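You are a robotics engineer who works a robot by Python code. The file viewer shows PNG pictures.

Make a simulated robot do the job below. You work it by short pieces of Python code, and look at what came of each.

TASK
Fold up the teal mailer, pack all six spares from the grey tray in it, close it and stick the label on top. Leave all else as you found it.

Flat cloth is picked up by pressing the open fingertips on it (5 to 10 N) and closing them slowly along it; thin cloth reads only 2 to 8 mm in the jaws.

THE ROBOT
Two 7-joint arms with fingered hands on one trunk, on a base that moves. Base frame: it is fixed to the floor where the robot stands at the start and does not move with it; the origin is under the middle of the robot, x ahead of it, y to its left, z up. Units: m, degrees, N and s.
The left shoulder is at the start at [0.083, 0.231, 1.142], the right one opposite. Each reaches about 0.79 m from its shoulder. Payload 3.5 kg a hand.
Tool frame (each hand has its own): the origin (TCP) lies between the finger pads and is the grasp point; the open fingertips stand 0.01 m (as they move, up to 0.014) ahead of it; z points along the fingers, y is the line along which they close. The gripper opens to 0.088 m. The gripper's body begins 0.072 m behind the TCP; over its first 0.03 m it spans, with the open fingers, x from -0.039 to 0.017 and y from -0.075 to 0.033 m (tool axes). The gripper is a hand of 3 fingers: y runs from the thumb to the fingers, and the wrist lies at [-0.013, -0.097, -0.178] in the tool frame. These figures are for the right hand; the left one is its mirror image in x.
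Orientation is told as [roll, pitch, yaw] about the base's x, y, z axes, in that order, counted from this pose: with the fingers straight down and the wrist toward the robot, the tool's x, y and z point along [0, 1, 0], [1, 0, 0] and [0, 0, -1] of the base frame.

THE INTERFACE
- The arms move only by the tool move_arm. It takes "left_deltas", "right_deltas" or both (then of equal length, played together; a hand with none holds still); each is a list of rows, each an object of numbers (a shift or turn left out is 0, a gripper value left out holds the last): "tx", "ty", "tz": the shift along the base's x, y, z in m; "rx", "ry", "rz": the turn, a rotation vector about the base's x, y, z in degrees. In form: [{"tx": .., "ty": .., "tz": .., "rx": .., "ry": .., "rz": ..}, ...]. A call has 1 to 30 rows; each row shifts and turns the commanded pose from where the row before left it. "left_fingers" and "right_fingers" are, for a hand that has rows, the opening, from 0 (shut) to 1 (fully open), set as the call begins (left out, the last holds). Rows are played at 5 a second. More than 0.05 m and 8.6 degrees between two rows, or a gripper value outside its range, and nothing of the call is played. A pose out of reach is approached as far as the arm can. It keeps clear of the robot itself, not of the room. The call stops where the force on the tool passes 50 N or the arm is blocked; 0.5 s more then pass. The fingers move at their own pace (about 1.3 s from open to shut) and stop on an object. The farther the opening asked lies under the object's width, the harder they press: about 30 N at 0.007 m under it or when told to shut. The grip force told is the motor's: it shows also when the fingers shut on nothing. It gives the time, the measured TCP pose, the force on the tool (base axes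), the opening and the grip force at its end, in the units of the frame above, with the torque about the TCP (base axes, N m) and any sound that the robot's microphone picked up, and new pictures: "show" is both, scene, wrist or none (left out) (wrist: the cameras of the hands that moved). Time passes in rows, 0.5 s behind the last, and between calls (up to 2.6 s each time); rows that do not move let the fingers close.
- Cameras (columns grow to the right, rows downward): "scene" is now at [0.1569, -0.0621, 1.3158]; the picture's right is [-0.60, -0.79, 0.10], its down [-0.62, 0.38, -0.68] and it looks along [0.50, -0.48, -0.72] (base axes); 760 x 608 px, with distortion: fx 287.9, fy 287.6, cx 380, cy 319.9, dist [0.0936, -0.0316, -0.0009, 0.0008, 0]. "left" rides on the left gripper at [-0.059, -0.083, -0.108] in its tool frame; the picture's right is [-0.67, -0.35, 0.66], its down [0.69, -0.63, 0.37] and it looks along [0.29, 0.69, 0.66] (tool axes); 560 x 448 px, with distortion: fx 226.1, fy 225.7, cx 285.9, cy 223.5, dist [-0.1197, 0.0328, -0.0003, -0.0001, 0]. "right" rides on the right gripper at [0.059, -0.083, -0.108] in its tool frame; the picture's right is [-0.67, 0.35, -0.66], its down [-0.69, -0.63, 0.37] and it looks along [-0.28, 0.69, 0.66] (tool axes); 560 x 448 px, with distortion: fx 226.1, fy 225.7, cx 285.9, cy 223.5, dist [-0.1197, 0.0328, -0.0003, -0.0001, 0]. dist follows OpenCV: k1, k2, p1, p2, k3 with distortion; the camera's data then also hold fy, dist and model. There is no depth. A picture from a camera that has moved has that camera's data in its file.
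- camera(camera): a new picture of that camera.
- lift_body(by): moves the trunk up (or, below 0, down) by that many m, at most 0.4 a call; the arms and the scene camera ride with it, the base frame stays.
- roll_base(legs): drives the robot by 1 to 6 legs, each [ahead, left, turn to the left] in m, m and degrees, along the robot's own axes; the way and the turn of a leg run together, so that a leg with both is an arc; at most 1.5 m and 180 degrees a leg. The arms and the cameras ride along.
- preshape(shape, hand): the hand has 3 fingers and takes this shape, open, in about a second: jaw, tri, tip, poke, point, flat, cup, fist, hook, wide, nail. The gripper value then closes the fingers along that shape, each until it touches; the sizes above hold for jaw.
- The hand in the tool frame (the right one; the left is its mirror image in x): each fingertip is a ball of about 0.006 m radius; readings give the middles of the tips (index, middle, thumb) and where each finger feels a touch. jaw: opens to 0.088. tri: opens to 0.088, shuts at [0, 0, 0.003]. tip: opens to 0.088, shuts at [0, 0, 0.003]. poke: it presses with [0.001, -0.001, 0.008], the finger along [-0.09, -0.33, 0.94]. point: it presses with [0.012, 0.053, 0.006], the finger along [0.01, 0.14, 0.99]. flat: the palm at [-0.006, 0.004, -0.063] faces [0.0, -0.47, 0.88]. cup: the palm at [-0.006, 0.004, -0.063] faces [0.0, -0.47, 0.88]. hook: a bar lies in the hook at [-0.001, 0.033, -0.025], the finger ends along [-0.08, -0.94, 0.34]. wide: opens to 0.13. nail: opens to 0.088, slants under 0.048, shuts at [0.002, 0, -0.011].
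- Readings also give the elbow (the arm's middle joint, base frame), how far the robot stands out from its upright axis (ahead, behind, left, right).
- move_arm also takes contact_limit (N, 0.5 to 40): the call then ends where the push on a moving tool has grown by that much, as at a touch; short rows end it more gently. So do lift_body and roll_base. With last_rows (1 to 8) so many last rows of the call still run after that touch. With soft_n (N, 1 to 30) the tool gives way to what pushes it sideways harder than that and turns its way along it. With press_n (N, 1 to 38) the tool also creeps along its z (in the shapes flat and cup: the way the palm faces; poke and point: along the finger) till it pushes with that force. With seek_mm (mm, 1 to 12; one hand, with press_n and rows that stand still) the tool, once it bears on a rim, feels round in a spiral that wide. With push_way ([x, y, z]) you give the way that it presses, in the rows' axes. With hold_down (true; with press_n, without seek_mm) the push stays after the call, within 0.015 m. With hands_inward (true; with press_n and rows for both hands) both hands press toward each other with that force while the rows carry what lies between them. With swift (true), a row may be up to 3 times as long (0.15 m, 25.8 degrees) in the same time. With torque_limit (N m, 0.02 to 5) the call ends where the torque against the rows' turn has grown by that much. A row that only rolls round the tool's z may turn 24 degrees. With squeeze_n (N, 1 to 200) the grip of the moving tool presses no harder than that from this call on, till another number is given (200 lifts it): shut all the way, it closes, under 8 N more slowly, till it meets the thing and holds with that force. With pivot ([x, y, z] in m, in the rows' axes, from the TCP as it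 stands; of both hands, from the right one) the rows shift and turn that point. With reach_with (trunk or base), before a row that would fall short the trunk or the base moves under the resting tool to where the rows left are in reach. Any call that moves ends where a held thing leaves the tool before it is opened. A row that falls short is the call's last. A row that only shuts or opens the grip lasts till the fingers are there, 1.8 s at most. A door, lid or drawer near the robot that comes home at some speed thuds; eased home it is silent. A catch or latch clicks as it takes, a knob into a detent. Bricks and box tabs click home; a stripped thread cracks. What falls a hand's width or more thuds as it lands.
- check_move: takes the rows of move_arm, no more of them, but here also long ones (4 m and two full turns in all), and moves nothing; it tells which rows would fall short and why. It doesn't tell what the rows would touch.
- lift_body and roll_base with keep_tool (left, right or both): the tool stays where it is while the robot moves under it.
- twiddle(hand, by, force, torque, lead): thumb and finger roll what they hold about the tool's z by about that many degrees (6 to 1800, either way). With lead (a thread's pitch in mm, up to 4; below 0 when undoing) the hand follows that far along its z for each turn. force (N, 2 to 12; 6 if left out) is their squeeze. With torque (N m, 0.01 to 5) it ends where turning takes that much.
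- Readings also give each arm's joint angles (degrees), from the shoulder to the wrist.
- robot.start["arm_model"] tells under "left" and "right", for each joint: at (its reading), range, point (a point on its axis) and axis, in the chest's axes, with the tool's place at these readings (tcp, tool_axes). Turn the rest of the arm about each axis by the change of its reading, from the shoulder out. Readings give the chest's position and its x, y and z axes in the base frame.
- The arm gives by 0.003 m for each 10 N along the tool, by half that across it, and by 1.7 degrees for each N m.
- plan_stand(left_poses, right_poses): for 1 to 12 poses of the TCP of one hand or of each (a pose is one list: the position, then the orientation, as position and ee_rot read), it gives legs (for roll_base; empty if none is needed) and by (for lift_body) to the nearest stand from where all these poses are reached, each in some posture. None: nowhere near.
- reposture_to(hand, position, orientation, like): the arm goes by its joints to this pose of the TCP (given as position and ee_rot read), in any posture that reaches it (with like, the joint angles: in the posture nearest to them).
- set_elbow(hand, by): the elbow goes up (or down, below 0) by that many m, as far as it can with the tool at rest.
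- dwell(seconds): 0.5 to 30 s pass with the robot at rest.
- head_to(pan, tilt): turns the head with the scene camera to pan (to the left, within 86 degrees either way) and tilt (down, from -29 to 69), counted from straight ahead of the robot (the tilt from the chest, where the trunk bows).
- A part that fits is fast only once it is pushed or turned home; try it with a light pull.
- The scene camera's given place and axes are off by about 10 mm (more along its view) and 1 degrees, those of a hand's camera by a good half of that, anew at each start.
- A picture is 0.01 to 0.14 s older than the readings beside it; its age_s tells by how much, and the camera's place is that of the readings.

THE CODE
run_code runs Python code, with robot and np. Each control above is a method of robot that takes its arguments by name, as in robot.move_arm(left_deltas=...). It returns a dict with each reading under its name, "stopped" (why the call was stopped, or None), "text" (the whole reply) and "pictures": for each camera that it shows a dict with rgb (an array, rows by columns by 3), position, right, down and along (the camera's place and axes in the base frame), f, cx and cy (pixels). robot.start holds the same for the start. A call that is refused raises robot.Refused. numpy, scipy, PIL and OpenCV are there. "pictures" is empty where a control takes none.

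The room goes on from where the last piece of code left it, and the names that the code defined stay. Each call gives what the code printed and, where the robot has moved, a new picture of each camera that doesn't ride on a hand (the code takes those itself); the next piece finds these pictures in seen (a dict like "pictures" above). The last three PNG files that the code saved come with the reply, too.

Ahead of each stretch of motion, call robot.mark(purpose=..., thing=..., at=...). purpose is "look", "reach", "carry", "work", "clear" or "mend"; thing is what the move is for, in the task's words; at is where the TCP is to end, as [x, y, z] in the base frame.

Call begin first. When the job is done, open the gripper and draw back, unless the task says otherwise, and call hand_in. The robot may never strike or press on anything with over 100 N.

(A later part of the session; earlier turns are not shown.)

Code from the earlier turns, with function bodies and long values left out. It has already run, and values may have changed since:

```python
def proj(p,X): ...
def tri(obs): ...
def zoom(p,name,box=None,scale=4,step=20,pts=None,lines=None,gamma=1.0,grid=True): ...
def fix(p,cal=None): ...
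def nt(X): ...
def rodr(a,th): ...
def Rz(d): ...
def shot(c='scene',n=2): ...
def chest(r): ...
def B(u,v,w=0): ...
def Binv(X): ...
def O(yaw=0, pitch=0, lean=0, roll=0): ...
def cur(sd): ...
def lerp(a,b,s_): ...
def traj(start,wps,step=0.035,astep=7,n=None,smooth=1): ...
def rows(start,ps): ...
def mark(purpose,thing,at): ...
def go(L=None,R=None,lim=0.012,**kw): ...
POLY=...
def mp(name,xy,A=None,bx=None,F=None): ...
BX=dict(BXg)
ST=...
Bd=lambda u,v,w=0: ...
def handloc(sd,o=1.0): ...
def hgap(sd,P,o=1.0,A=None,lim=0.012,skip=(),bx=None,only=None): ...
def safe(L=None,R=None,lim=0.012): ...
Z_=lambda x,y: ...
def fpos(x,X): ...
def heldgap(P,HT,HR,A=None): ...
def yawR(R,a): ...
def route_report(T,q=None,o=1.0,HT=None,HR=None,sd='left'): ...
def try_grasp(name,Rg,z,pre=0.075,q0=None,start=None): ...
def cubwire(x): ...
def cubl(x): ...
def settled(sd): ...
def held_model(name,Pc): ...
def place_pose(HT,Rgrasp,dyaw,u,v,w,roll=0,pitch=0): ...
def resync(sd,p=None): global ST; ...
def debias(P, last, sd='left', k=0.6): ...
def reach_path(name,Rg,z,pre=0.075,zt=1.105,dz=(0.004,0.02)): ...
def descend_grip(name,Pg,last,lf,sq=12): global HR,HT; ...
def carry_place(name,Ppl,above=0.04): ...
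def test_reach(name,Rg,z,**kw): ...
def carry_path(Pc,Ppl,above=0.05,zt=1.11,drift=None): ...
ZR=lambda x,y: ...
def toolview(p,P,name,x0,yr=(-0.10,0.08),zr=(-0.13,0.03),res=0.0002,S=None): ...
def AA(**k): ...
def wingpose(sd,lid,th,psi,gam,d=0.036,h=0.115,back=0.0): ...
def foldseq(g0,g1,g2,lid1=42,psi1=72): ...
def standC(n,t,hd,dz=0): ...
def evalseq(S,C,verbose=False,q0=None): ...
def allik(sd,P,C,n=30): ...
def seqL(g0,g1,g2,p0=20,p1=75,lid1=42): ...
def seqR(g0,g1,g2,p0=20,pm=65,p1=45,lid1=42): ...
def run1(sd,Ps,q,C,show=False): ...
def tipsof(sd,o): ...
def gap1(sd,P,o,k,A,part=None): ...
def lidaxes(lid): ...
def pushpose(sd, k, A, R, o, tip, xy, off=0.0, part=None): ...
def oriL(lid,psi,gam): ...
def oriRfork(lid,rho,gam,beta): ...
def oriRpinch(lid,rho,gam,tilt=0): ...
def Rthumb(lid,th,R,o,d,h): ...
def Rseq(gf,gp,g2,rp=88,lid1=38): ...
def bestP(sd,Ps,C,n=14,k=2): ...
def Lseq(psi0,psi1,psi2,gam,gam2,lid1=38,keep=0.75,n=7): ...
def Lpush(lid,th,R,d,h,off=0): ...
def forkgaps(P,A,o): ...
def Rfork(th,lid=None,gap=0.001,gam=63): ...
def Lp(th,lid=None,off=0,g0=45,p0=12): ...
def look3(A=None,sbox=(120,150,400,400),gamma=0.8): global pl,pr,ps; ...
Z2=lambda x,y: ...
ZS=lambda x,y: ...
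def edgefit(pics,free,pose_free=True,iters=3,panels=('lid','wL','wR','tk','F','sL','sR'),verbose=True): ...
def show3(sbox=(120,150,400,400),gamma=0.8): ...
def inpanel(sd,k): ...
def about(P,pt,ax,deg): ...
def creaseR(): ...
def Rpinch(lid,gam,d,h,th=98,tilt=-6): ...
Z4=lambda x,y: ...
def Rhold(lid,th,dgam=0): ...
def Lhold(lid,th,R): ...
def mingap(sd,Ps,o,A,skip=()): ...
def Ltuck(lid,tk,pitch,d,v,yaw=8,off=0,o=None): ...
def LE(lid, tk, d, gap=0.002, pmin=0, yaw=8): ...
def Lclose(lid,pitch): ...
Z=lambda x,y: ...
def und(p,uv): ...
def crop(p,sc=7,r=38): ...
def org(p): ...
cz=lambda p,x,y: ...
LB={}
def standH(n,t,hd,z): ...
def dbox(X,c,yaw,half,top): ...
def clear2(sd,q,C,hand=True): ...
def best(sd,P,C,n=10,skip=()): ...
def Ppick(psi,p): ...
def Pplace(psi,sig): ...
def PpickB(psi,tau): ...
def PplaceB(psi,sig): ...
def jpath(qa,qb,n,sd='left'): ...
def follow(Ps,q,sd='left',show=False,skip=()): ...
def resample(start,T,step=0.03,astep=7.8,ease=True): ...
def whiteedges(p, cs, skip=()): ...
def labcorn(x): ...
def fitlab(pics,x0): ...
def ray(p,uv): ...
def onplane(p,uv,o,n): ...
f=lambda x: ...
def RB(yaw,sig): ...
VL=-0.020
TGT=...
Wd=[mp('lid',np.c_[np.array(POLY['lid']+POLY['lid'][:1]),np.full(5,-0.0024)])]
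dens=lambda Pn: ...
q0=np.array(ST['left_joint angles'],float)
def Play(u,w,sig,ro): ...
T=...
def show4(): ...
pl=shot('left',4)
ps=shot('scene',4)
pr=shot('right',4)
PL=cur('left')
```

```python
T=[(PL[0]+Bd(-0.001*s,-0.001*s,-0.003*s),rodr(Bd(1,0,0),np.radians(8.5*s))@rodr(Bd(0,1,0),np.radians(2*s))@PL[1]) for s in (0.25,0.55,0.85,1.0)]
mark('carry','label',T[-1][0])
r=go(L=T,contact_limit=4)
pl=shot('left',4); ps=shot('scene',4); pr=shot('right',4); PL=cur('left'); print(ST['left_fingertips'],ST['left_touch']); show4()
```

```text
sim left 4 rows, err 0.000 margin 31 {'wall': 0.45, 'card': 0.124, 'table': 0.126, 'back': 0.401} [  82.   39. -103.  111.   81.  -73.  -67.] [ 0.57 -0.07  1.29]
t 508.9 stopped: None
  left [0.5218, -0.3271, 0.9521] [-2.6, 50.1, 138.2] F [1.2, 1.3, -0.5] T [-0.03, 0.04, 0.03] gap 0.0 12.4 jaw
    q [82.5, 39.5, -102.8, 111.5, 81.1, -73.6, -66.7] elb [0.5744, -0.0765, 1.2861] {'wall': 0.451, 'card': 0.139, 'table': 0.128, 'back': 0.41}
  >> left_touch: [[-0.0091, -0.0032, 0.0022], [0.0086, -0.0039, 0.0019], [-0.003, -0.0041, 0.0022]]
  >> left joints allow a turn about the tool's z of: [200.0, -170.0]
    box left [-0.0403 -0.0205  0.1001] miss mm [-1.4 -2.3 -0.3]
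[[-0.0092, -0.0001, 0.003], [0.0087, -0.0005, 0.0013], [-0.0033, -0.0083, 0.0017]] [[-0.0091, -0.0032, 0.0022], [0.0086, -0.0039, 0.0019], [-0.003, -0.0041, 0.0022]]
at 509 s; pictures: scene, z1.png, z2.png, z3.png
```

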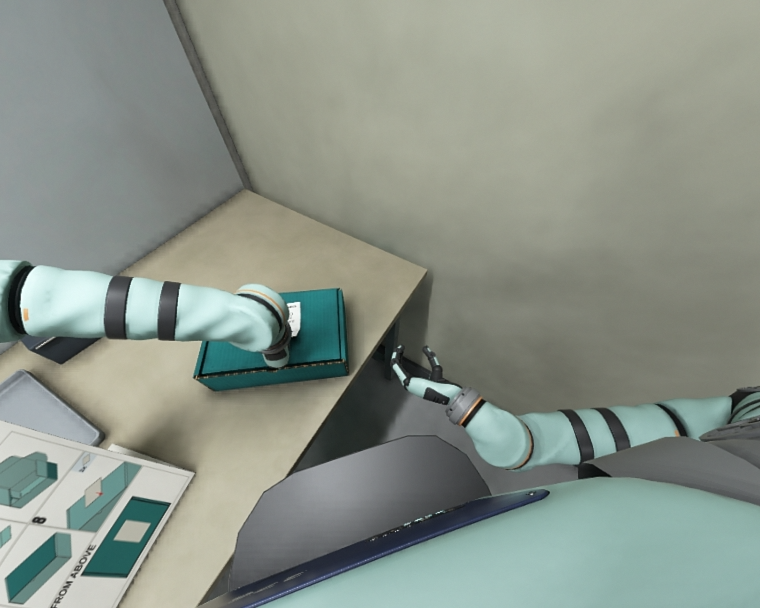

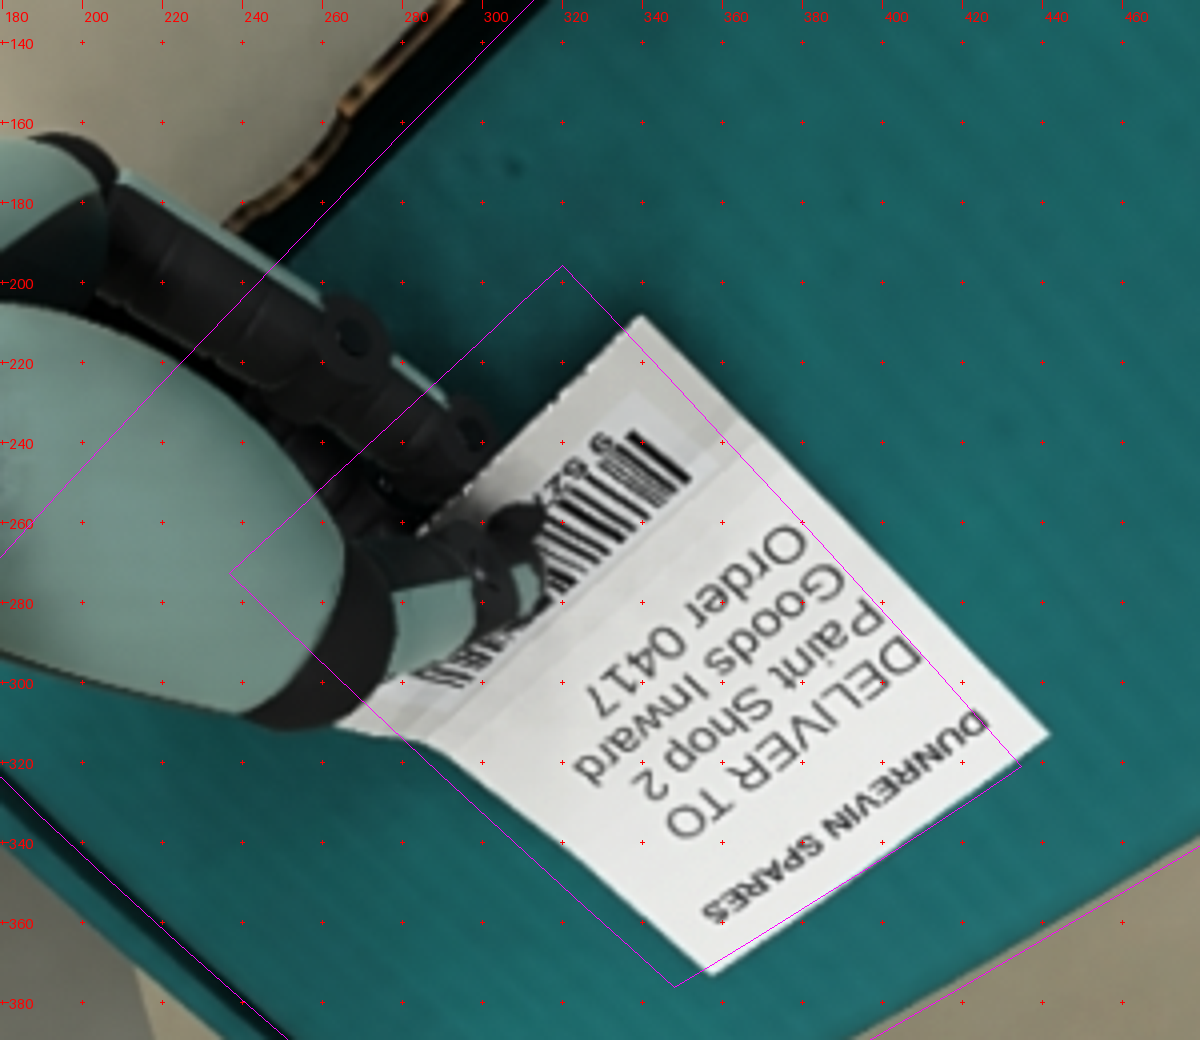

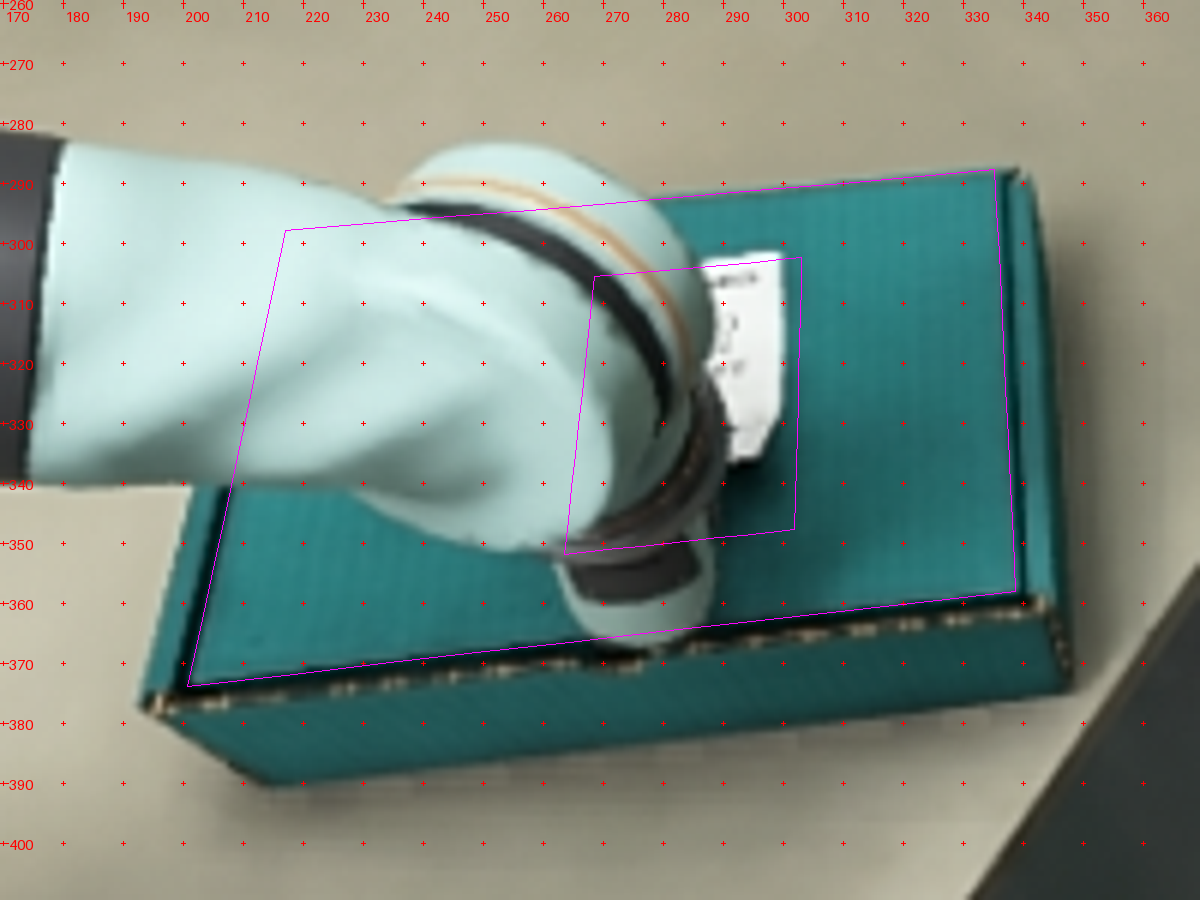

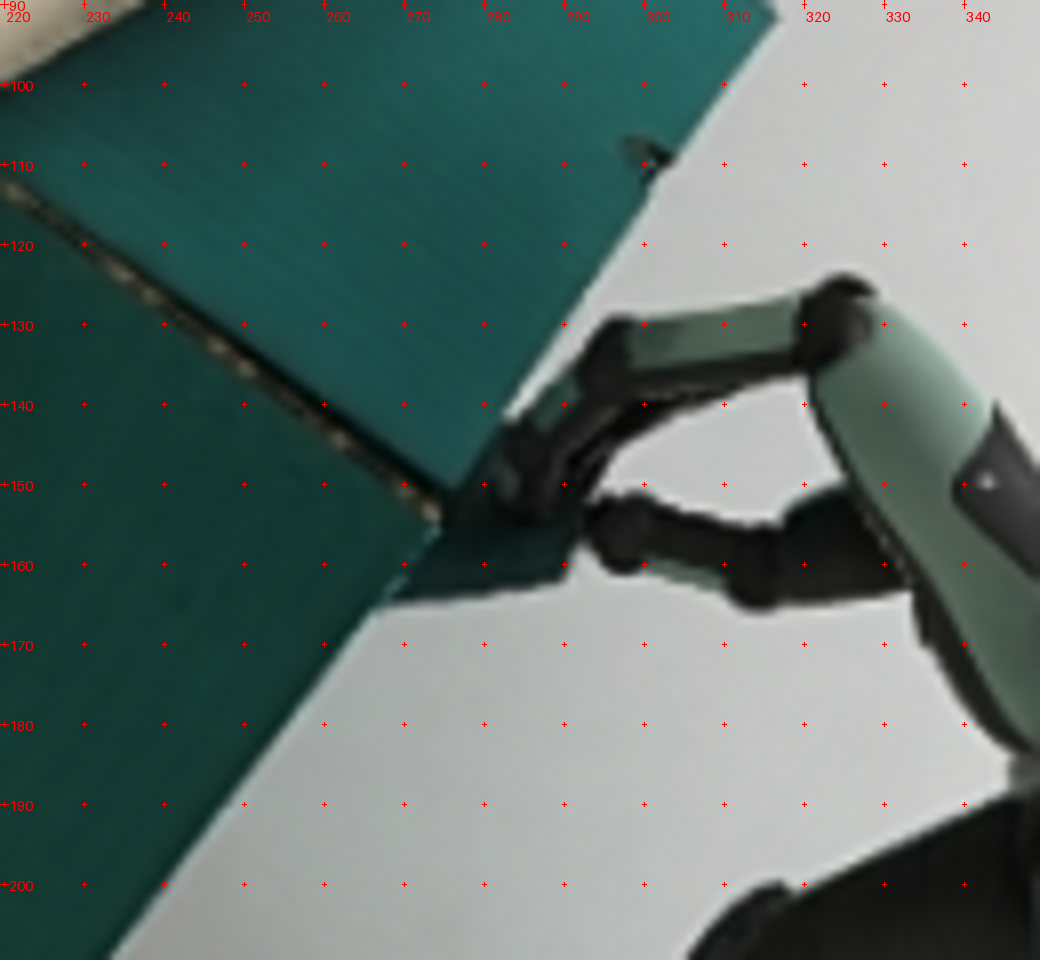

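```python
q0=np.array(ST['left_joint angles'],float); C=chest(ST); print(Binv(PL[0]))
VC=-0.015
Rr=lambda a:rodr(Bd(0,1,0),np.radians(a))@PL[1]
TRl=[(PL[0]+Bd(0,0,0.003),Rr(1)),(PL[0]+Bd(-0.001,0,0.005),Rr(2)),(PL[0]+Bd(-0.007,0,0.0055),Rr(4)),(PL[0]+Bd(-0.016,0,0.005),Rr(7)),(PL[0]+Bd(-0.026,0,0.007),Rr(10))]
for P in TRl: print(hgap('left',P,0.25,lim=0.012,only=('lid','F')),Binv(P[0]+P[1]@tipsof('left',0.25)['index']).round(3),Binv(P[0]+P[1]@tipsof('left',0.25)['thumb']).round(3))
for yaw in (0,10):
    Pp=(B(0,VC,0.098),RB(yaw,90))
    T2=traj(TRl[-1],[(B(-0.06,VC,0.125),RB(yaw/2,62)),(B(-0.012,VC,0.12),RB(yaw,86)),Pp],step=0.025,astep=7)
    T3=[(B(0,VC+dv,0.093),RB(yaw,90)) for dv in (0,0.029,0,-0.029)]
    q,rep=follow(TRl+T2+T3,q0); print(len(T2),q.round(0),rep,best('left',T3[-1],C,n=20,skip=('box',)))
    print(robot.check_move(left_deltas=rows(PL,TRl+T2+T3))['text'][:600])
PR=cur('right'); qR=np.array(ST['right_joint angles'],float)
TRr=traj(PR,[(B(-0.06,-0.18,0.16),lerp(PR,(PR[0],O(0,0)),0.5)[1]),(B(-0.005,VC-0.02,0.13),O(0,0)),(B(0,VC,0.098),O(0,0))],step=0.035,astep=7.5)
print(len(TRr),follow(TRr,qR,sd='right'))
```

```text
[-0.0403 -0.0205  0.1001]
{'lid': (0.7, 'middle0'), 'F': (10.7, 'middle35')} [-0.05  -0.015  0.089] [-0.028 -0.02   0.115]
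{'lid': (2.9, 'middle0')} [-0.051 -0.015  0.091] [-0.028 -0.02   0.116]
{'lid': (3.8, 'middle0'), 'F': (11.4, 'middle25')} [-0.057 -0.015  0.092] [-0.034 -0.02   0.116]
{'lid': (4.1, 'middle0'), 'F': (9.1, 'middle20')} [-0.067 -0.015  0.092] [-0.043 -0.02   0.115]
{'lid': (6.9, 'middle0'), 'F': (9.0, 'middle10')} [-0.078 -0.015  0.094] [-0.052 -0.02   0.116]
7 [  80.    7.  -95.   30.  162. -126. -109.] {'err': 0.0002, 'mg': 2, 'dq': 19, 'm6': 73, 'card': 0.141, 'box': 0.042, 'torso': 0.184, 'tray': 0.345} (0.113, 'table', 28, array([  74.,    7.,  -74.,   30., -134.,  136.,  -23.]), array([ 0.48, -0.2 ,  1.21]))
every row is in reach
left fingertips at the last pose, as now bent (base frame): [[0.542, -0.364, 0.942], [0.529, -0.377, 0.943], [0.543, -0.374, 0.943]]
7 [  79.   10.  -93.   33.  162. -121. -103.] {'err': 0.0002, 'mg': 2, 'dq': 18, 'm6': 73, 'card': 0.141, 'box': 0.042, 'torso': 0.184, 'tray': 0.345} (0.124, 'table', 31, array([  77.,   10.,  -87.,   33., -110.,  124.,   -7.]), array([ 0.49, -0.19,  1.22]))
every row is in reach
left fingertips at the last pose, as now bent (base frame): [[0.54, -0.363, 0.942], [0.53, -0.378, 0.943], [0.544, -0.372, 0.943]]
16 (array([  32.6605,  -21.    ,  -29.7585,   74.0428,    3.6   , -103.3149,   83.0093]), {'err': 0.0, 'mg': 2, 'dq': 12, 'm6': 58, 'card': 0.202, 'box': 0.052, 'torso': -0.052, 'tray': 0.317})
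at 509 s; pictures: scene
```

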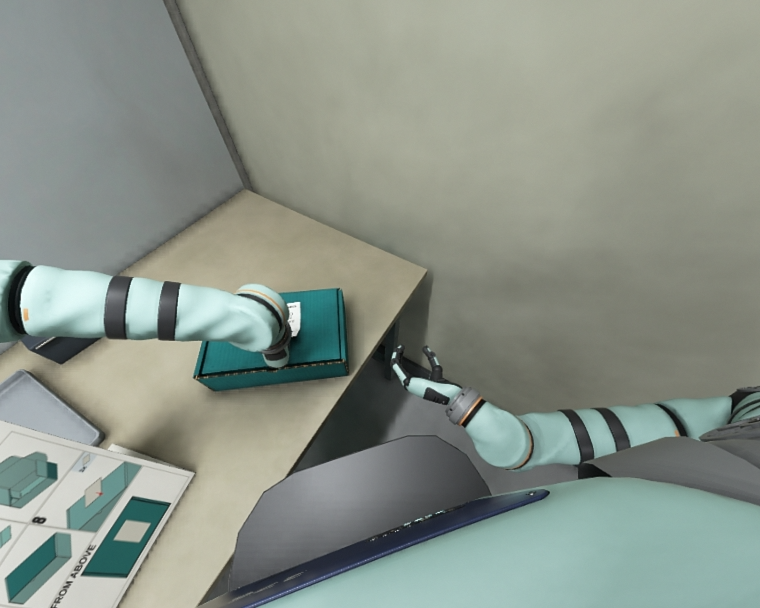

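```python
mark('clear','label',TRl[-1][0])
r=go(L=TRl,lf=0.25)
pl=shot('left',4); ps=shot('scene',4); pr=shot('right',4); PL=cur('left'); print(ST['left_fingertips'],ST['left_touch']); show4()
```

```text
sim left 5 rows, err 0.000 margin 34 {'wall': 0.444, 'card': 0.141, 'table': 0.13, 'back': 0.411} [  85.   40. -102.  110.   96.  -74.  -74.] [ 0.57 -0.08  1.3 ]
t 510.4 stopped: None
  left [0.5022, -0.3073, 0.9595] [-2.6, 40.1, 138.2] F [-0.2, 0.5, 0.0] T [-0.02, -0.01, 0.04] gap 0.025 0.1 jaw
    q [85.0, 40.6, -102.3, 112.0, 95.8, -74.3, -73.4] elb [0.5721, -0.0748, 1.303] {'wall': 0.454, 'card': 0.152, 'table': 0.146, 'back': 0.409}
  >> left joints allow a turn about the tool's z of: [190.0, -180.0]
    box left [-0.0681 -0.0193  0.1075] miss mm [-0.5  2.2  0.4]
Traceback (most recent call last):
  File "code324", line 3, in <module>
    pl=shot('left',4); ps=shot('scene',4); pr=shot('right',4); PL=cur('left'); print(ST['left_fingertips'],ST['left_touch']); show4()
                                                                                                           ~~^^^^^^^^^^^^^^
KeyError: 'left_touch'
at 510 s; pictures: scene
```

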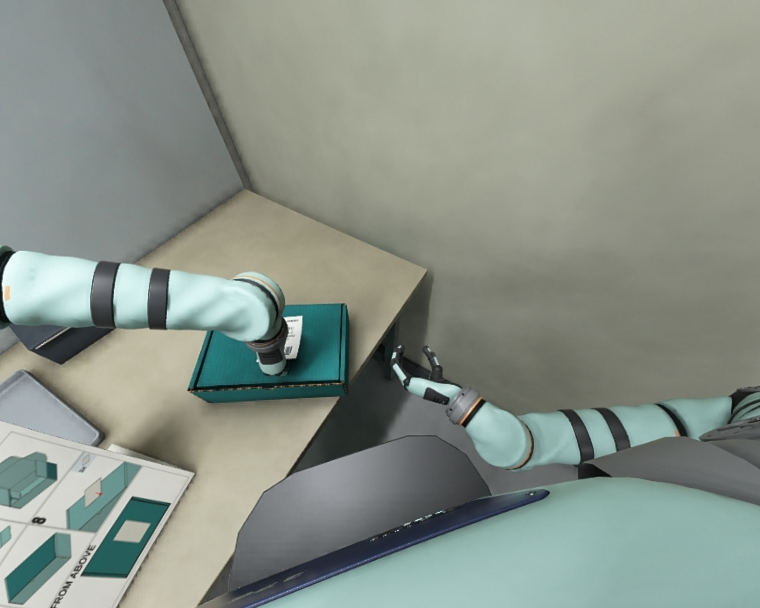

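```python
print(ST['text'])
BXold=dict(BX); BX['c']=B(-0.026,0.002,0); BX['psi']=BX['psi']-2.0
edgefit([ps,pr,pl],[],iters=4,panels=('F','K','sL','sR'))
print('moved',((BX['c']-BXold['c'])@Rz(BXold['psi'])).round(4),BX['psi']-BXold['psi'],'corner n',nt(B(-0.095,-0.145)),Binv(PL[0]))
TGT=np.array([B(u,VL+v,0.0845) for u,v in ((-0.058,-0.038),(0.058,-0.038),(0.058,0.038),(-0.058,0.038),(-0.058,-0.038))])
Wd=[mp('lid',np.c_[np.array(POLY['lid']+POLY['lid'][:1]),np.full(5,-0.0024)])]
zoom(pl,'/tmp/z1.png',box=(180,130,480,390),scale=4,step=20,gamma=0.8,lines=[proj(fix(pl),dens(w)) for w in Wd+[TGT]])
zoom(ps,'/tmp/z2.png',box=(170,270,370,420),scale=6,step=10,gamma=0.9,lines=[proj(fix(ps),dens(w)) for w in Wd+[TGT]])
zoom(pr,'/tmp/z3.png',box=(160,30,380,230),scale=5,step=20,gamma=0.8)
```

```text
clock: 510.4
left_position: [0.5022, -0.3073, 0.9595]
left_ee_rot: [-2.6, 40.1, 138.2]
left_force: [-0.2, 0.5, 0.0]
left_wrist_torque: [-0.02, -0.01, 0.04]
left_finger_gap: 0.025
left_grasp_force: 0.1
left_shape: jaw
left_fingertips: [[-0.0042, 0.0202, 0.0035], [0.01, 0.0174, 0.0034], [0.0001, -0.017, 0.0026]]
left_joint angles: [85.0, 40.6, -102.3, 112.0, 95.8, -74.3, -73.4]
left_elbow: [0.5721, -0.0748, 1.303]
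right_position: [0.2943, -0.467, 0.9781]
right_ee_rot: [-81.5, -5.5, 48.1]
right_force: [0.0, 0.1, -0.1]
right_wrist_torque: [0.0, 0.01, -0.02]
right_finger_gap: 0.0359
right_grasp_force: 0.0
right_shape: jaw
right_fingertips: [[0.0053, 0.0228, 0.0032], [-0.0102, 0.023, 0.0035], [0.0012, -0.0246, 0.0026]]
right_joint angles: [4.9, 57.7, -72.0, 129.9, -65.2, -55.7, 41.4]
right_elbow: [-0.1053, -0.5991, 1.1104]
left joints allow a turn about the tool's z of: [190.0, -180.0]
trunk travel left (down, up): [-0.368, 0.086]
robot x, y, heading: [0.1211, -0.1722, -33.4]
stands out: [0.418, 0.245, 0.402, 0.547]
chest position: [0.1011, -0.1631, 1.2929]
chest axes: [[0.8339, -0.5514, -0.0234], [0.5516, 0.8341, 0.0006], [0.0192, -0.0134, 0.9997]]
head pan, tilt: [-17.0, 56.9]
edgefit {} [ 0.5357 -0.3171  0.852 ] -46.29 nt [ 0.476 -0.401  0.852] n [{'F': 58, 'K': 35, 'sL': 29, 'sR': 38}, {'F': 95, 'K': 46, 'sL': 27, 'sR': 70}, {'K': 30, 'sL': 16, 'sR': 27}] med 0.73
moved [-0.0369 -0.0038  0.    ] -3.6250796565149983 corner n [ 0.303 -0.404  0.852] [-0.0302 -0.0174  0.1075]
at 510 s; pictures: z1.png, z2.png, z3.png
```

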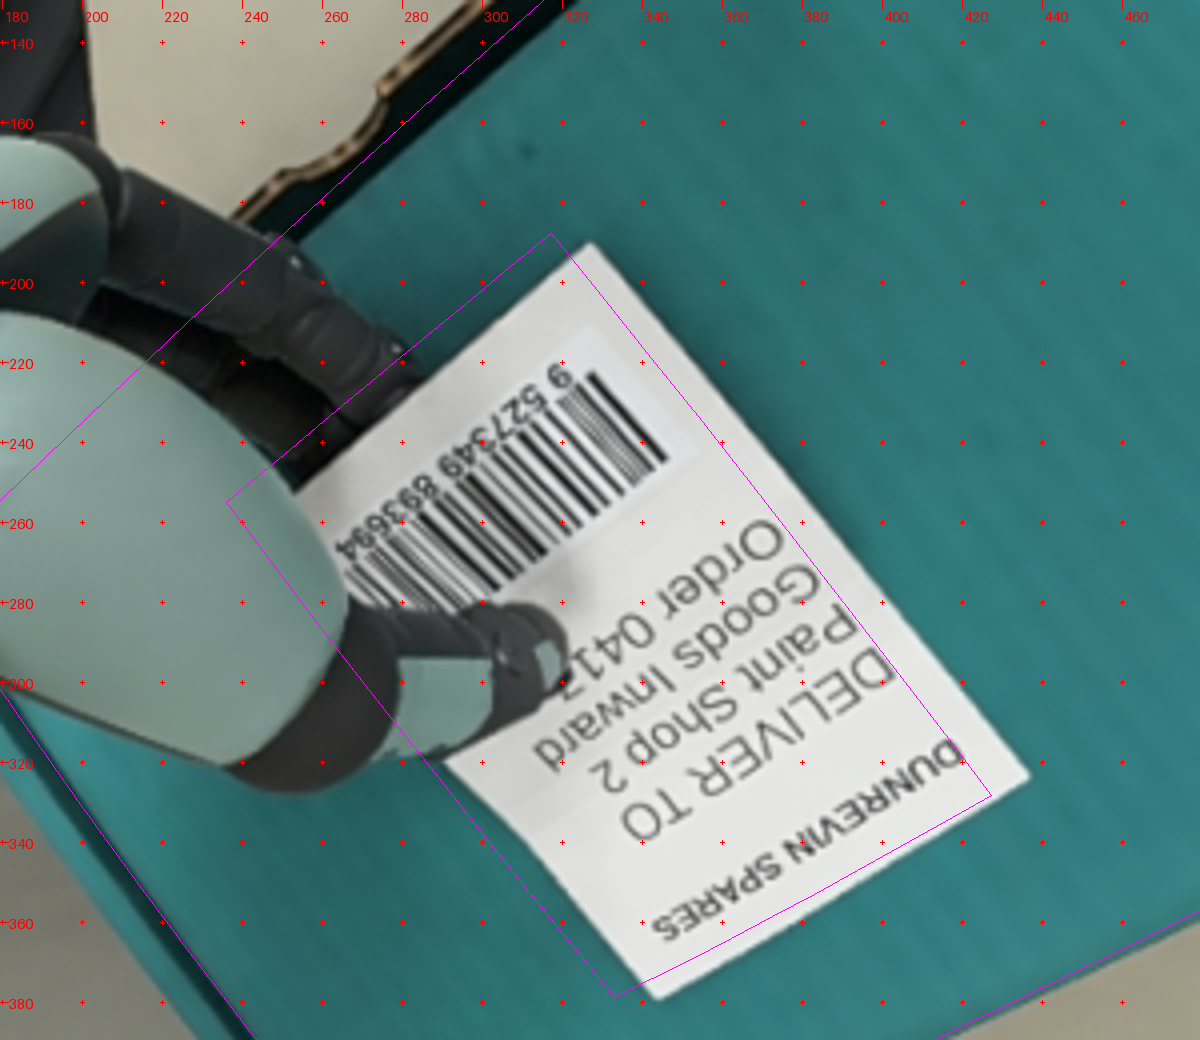

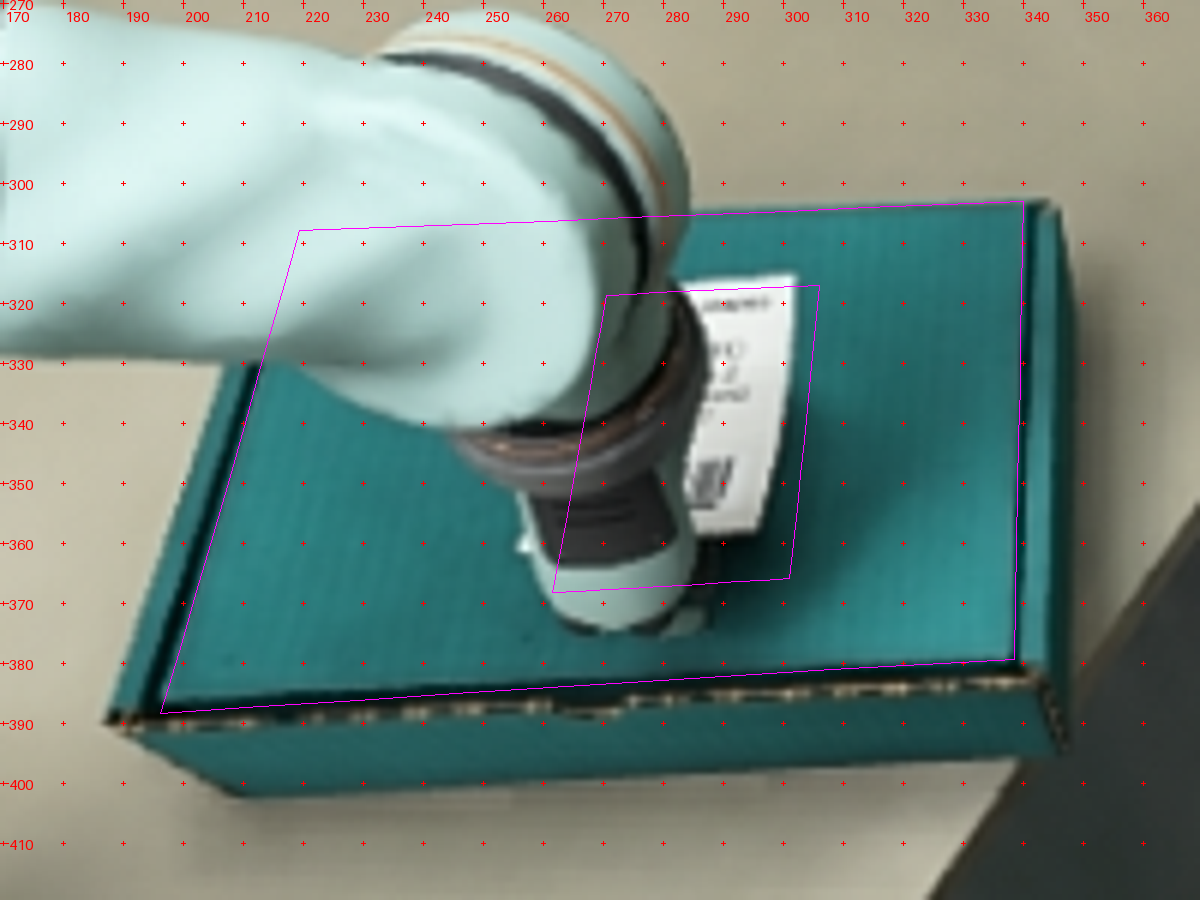

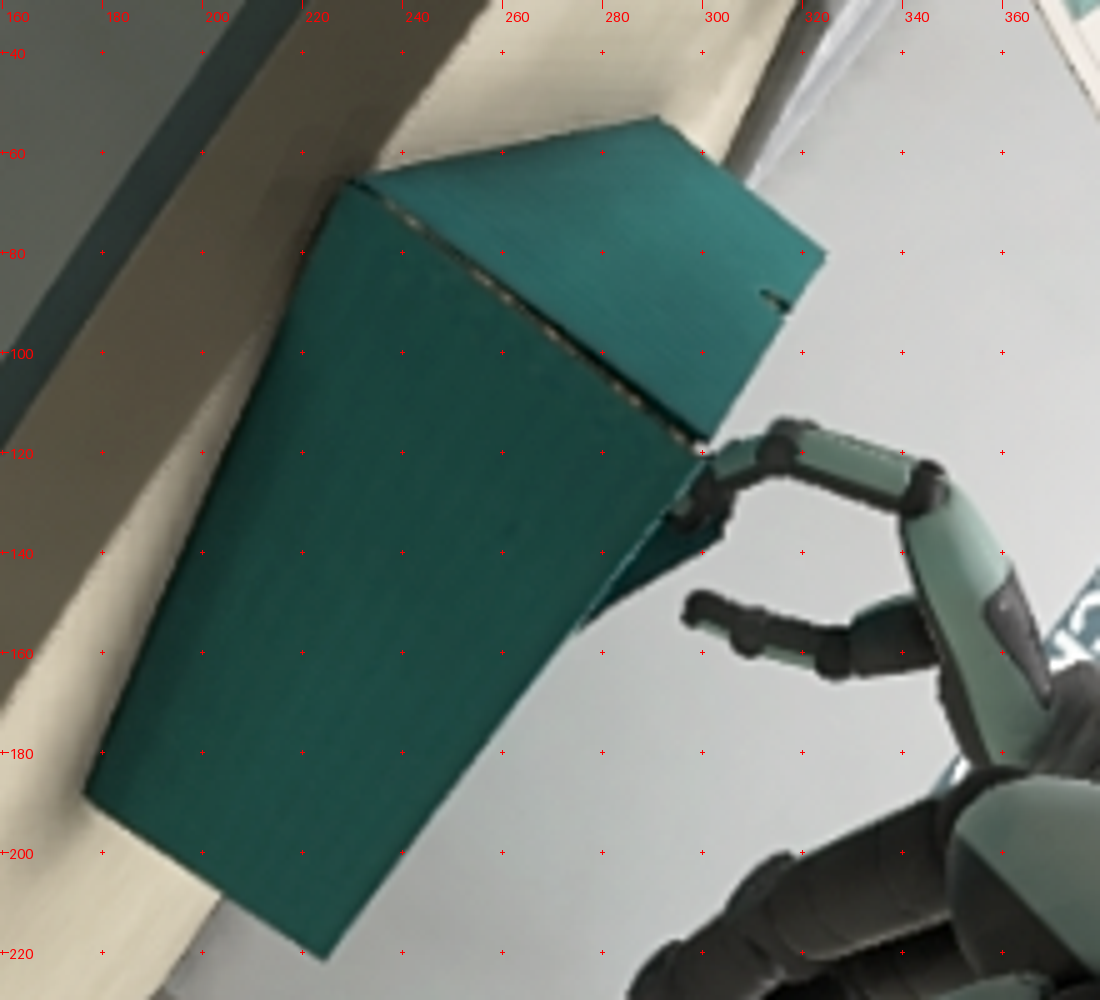

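```python
q0=np.array(ST['left_joint angles'],float); C=chest(ST); FT=np.array(ST['left_fingertips'])
print([Binv(PL[0]+PL[1]@t).round(4) for t in FT],(Rz(BX['psi']).T@PL[1]).round(3))
for nm,ob in (('farR',[(pl,(344,379.3)),(ps,(302,315))]),('nearR',[(ps,(295.8,358.3)),(pr,(304,137.5))]),('nearL',[(pl,(327.3,189.8)),(ps,(255.3,361.3))])):
    o=tri([(fix(p),np.array(u,float)) for p,u in ob]); print(nm,Binv(o[0]).round(4),o[1])
print('farL',Binv(onplane(pl,(437,323.3),B(0,0,0.0845),Bd(0,0,1))).round(4),'lift-off',Binv(onplane(pr,(275,156),B(0,-0.052,0),Bd(0,1,0))).round(4))
fc=FT[:2].mean(0); Xf=PL[0]+PL[1]@fc; Rend=RB(5,94); T=[]
for s in (0.07,0.2,0.37,0.54,0.71,0.87,1.0):
    R=lerp(PL,(PL[0],Rend),s)[1]; T.append((Xf+Bd(-0.0015*s,0,0.002*s)-R@fc,R))
TD=[(T[-1][0]+[0,0,-d],Rend) for d in (0.003,0.006,0.009)]
print(follow(T+TD,q0,show=True)); print([Binv(T[-1][0]+Rend@t).round(4) for t in FT])
print(robot.check_move(left_deltas=rows(PL,T+TD))['text'][:300])
```

```text
[array([-0.0438, -0.0141,  0.092 ]), array([-0.0402, -0.0281,  0.0933]), array([-0.0156, -0.0162,  0.1165])] [[ 0.107 -0.763  0.638]
 [-0.994 -0.06   0.096]
 [-0.035 -0.644 -0.764]]
farR [ 0.0608 -0.0498  0.0877] [1.4, 0.4]
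nearR [-0.0508 -0.0513  0.1043] [0.4, 0.6]
nearL [-0.0517  0.0232  0.1055] [1.1, 0.4]
farL [0.0584 0.0248 0.0845] lift-off [ 0.0007 -0.052   0.0877]
   [ 0.503 -0.308  0.959] [  85.   40. -102.  109.  101.  -75.  -78.] [ 0.57 -0.08  1.3 ] {'card': 0.152, 'box': 0.057, 'torso': 0.195}
   [ 0.504 -0.308  0.958] [  85.   39. -101.  104.  110.  -76.  -85.] [ 0.57 -0.08  1.3 ] {'card': 0.153, 'box': 0.06, 'torso': 0.21}
   [ 0.505 -0.309  0.956] [  85.   37. -100.   97.  122.  -80.  -92.] [ 0.57 -0.09  1.3 ] {'card': 0.153, 'box': 0.063, 'torso': 0.224}
   [ 0.506 -0.31   0.954] [  84.   35. -100.   89.  133.  -87.  -98.] [ 0.56 -0.1   1.29] {'card': 0.152, 'box': 0.062, 'torso': 0.231}
   [ 0.506 -0.31   0.952] [  84.   31. -100.   80.  144.  -94. -102.] [ 0.56 -0.11  1.28] {'card': 0.152, 'box': 0.058, 'torso': 0.231}
   [ 0.506 -0.311  0.95 ] [  83.   28. -101.   71.  154. -103. -105.] [ 0.55 -0.13  1.27] {'card': 0.154, 'box': 0.053, 'torso': 0.23}
   [ 0.507 -0.311  0.949] [  82.   24. -101.   63.  162. -111. -105.] [ 0.54 -0.14  1.26] {'card': 0.156, 'box': 0.049, 'torso': 0.227}
   [ 0.507 -0.311  0.946] [  81.   24. -101.   62.  162. -111. -105.] [ 0.54 -0.14  1.26] {'card': 0.155, 'box': 0.046, 'torso': 0.227}
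   [ 0.507 -0.311  0.943] [  81.   23. -102.   62.  161. -111. -106.] [ 0.54 -0.14  1.25] {'card': 0.154, 'box': 0.043, 'torso': 0.226}
   [ 0.507 -0.311  0.94 ] [  81.   23. -102.   61.  161. -111. -106.] [ 0.54 -0.15  1.25] {'card': 0.153, 'box': 0.04, 'torso': 0.226}
(array([  80.7065,   23.0246, -101.5393,   61.3585,  161.2341, -111.1184, -105.8374]), {'err': 0.0001, 'mg': 2, 'dq': 12, 'm6': 75, 'card': 0.152, 'box': 0.04, 'torso': 0.195, 'tray': 0.347})
[array([-0.0455, -0.0141,  0.0947]), array([-0.0415, -0.028 ,  0.0946]), array([-0.0081, -0.0152,  0.093 ])]
every row is in reach
left fingertips at the last pose, as now bent (base frame): [[0.494, -0.295, 0.938], [0.487, -0.308, 0.938], [0.52, -0.323, 0.936]]
at 510 s; pictures: scene
```

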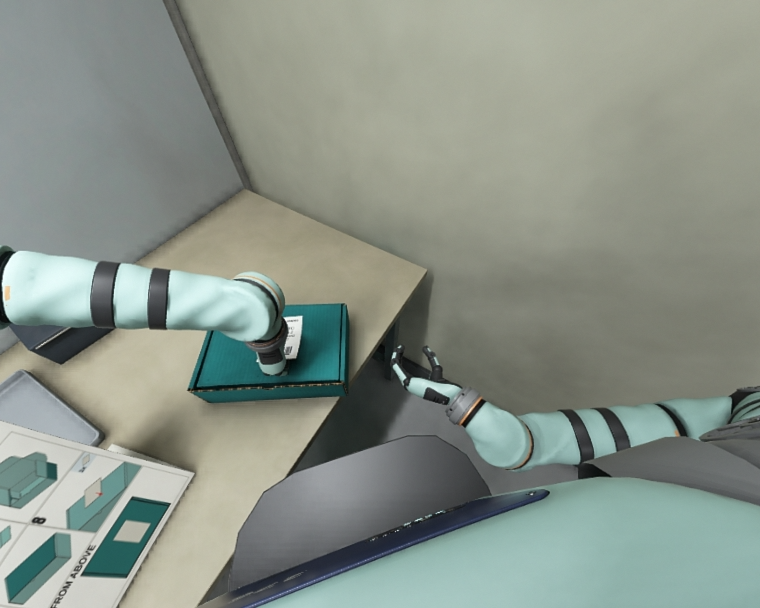

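```python
mark('mend','label clinging to the fingers',TD[-1][0])
r=go(L=T+TD,contact_limit=7)
pl=shot('left',4); ps=shot('scene',4); pr=shot('right',4); PL=cur('left'); FT=np.array(ST['left_fingertips']); print(FT,ST.get('left_touch'),[Binv(PL[0]+PL[1]@t).round(4) for t in FT])
def show5():
    zoom(pl,'/tmp/z1.png',box=(180,130,480,410),scale=3.8,step=20,gamma=0.8,lines=[proj(fix(pl),dens(w)) for w in Wd])
    zoom(ps,'/tmp/z2.png',box=(170,270,370,420),scale=6,step=10,gamma=0.9,lines=[proj(fix(ps),dens(w)) for w in Wd])
    zoom(pr,'/tmp/z3.png',box=(250,80,360,190),scale=9,step=10,gamma=0.7)
show5()
```

```text
sim left 10 rows, err 0.000 margin 2 {'wall': 0.338, 'card': 0.152, 'table': 0.129, 'back': 0.411} [  81.   23. -102.   61.  161. -111. -106.] [ 0.54 -0.15  1.25]
t 513.1 stopped: stopped in row 10 (left hand): the force on the tool changed by as much as was asked; the commanded pose now lies on the row's line, as far along as the tool got
  left [0.5076, -0.3129, 0.9458] [-0.1, -3.8, 138.9] F [-0.5, 0.1, 1.2] T [-0.03, -0.01, -0.01] gap 0.0226 0.1 jaw
    q [78.3, 24.3, -95.5, 63.1, 158.2, -114.8, -101.0] elb [0.539, -0.1375, 1.2426] {'wall': 0.337, 'card': 0.141, 'table': 0.135, 'back': 0.448}
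  >> left_touch: [-, -, [-0.0026, -0.0196, 0.0108]]
  >> left joints allow a turn about the tool's z of: [120.0, -120.0]
  >> stopped in row 10 (left hand): the force on the tool changed by as much as was asked; the commanded pose now lies on the row's line, as far along as the tool got
    box left [-0.0224 -0.0174  0.0938] miss mm [ 1.1 -2.3  6. ]
[[-0.005   0.0177  0.0036]
 [ 0.0087  0.0168  0.0027]
 [-0.0007 -0.0171  0.0025]] [None, None, [-0.0026, -0.0196, 0.0108]] [array([-0.0407, -0.014 ,  0.0914]), array([-0.0385, -0.0276,  0.0922]), array([-0.0057, -0.0151,  0.0902])]
at 513 s; pictures: scene, z1.png, z2.png, z3.png
```

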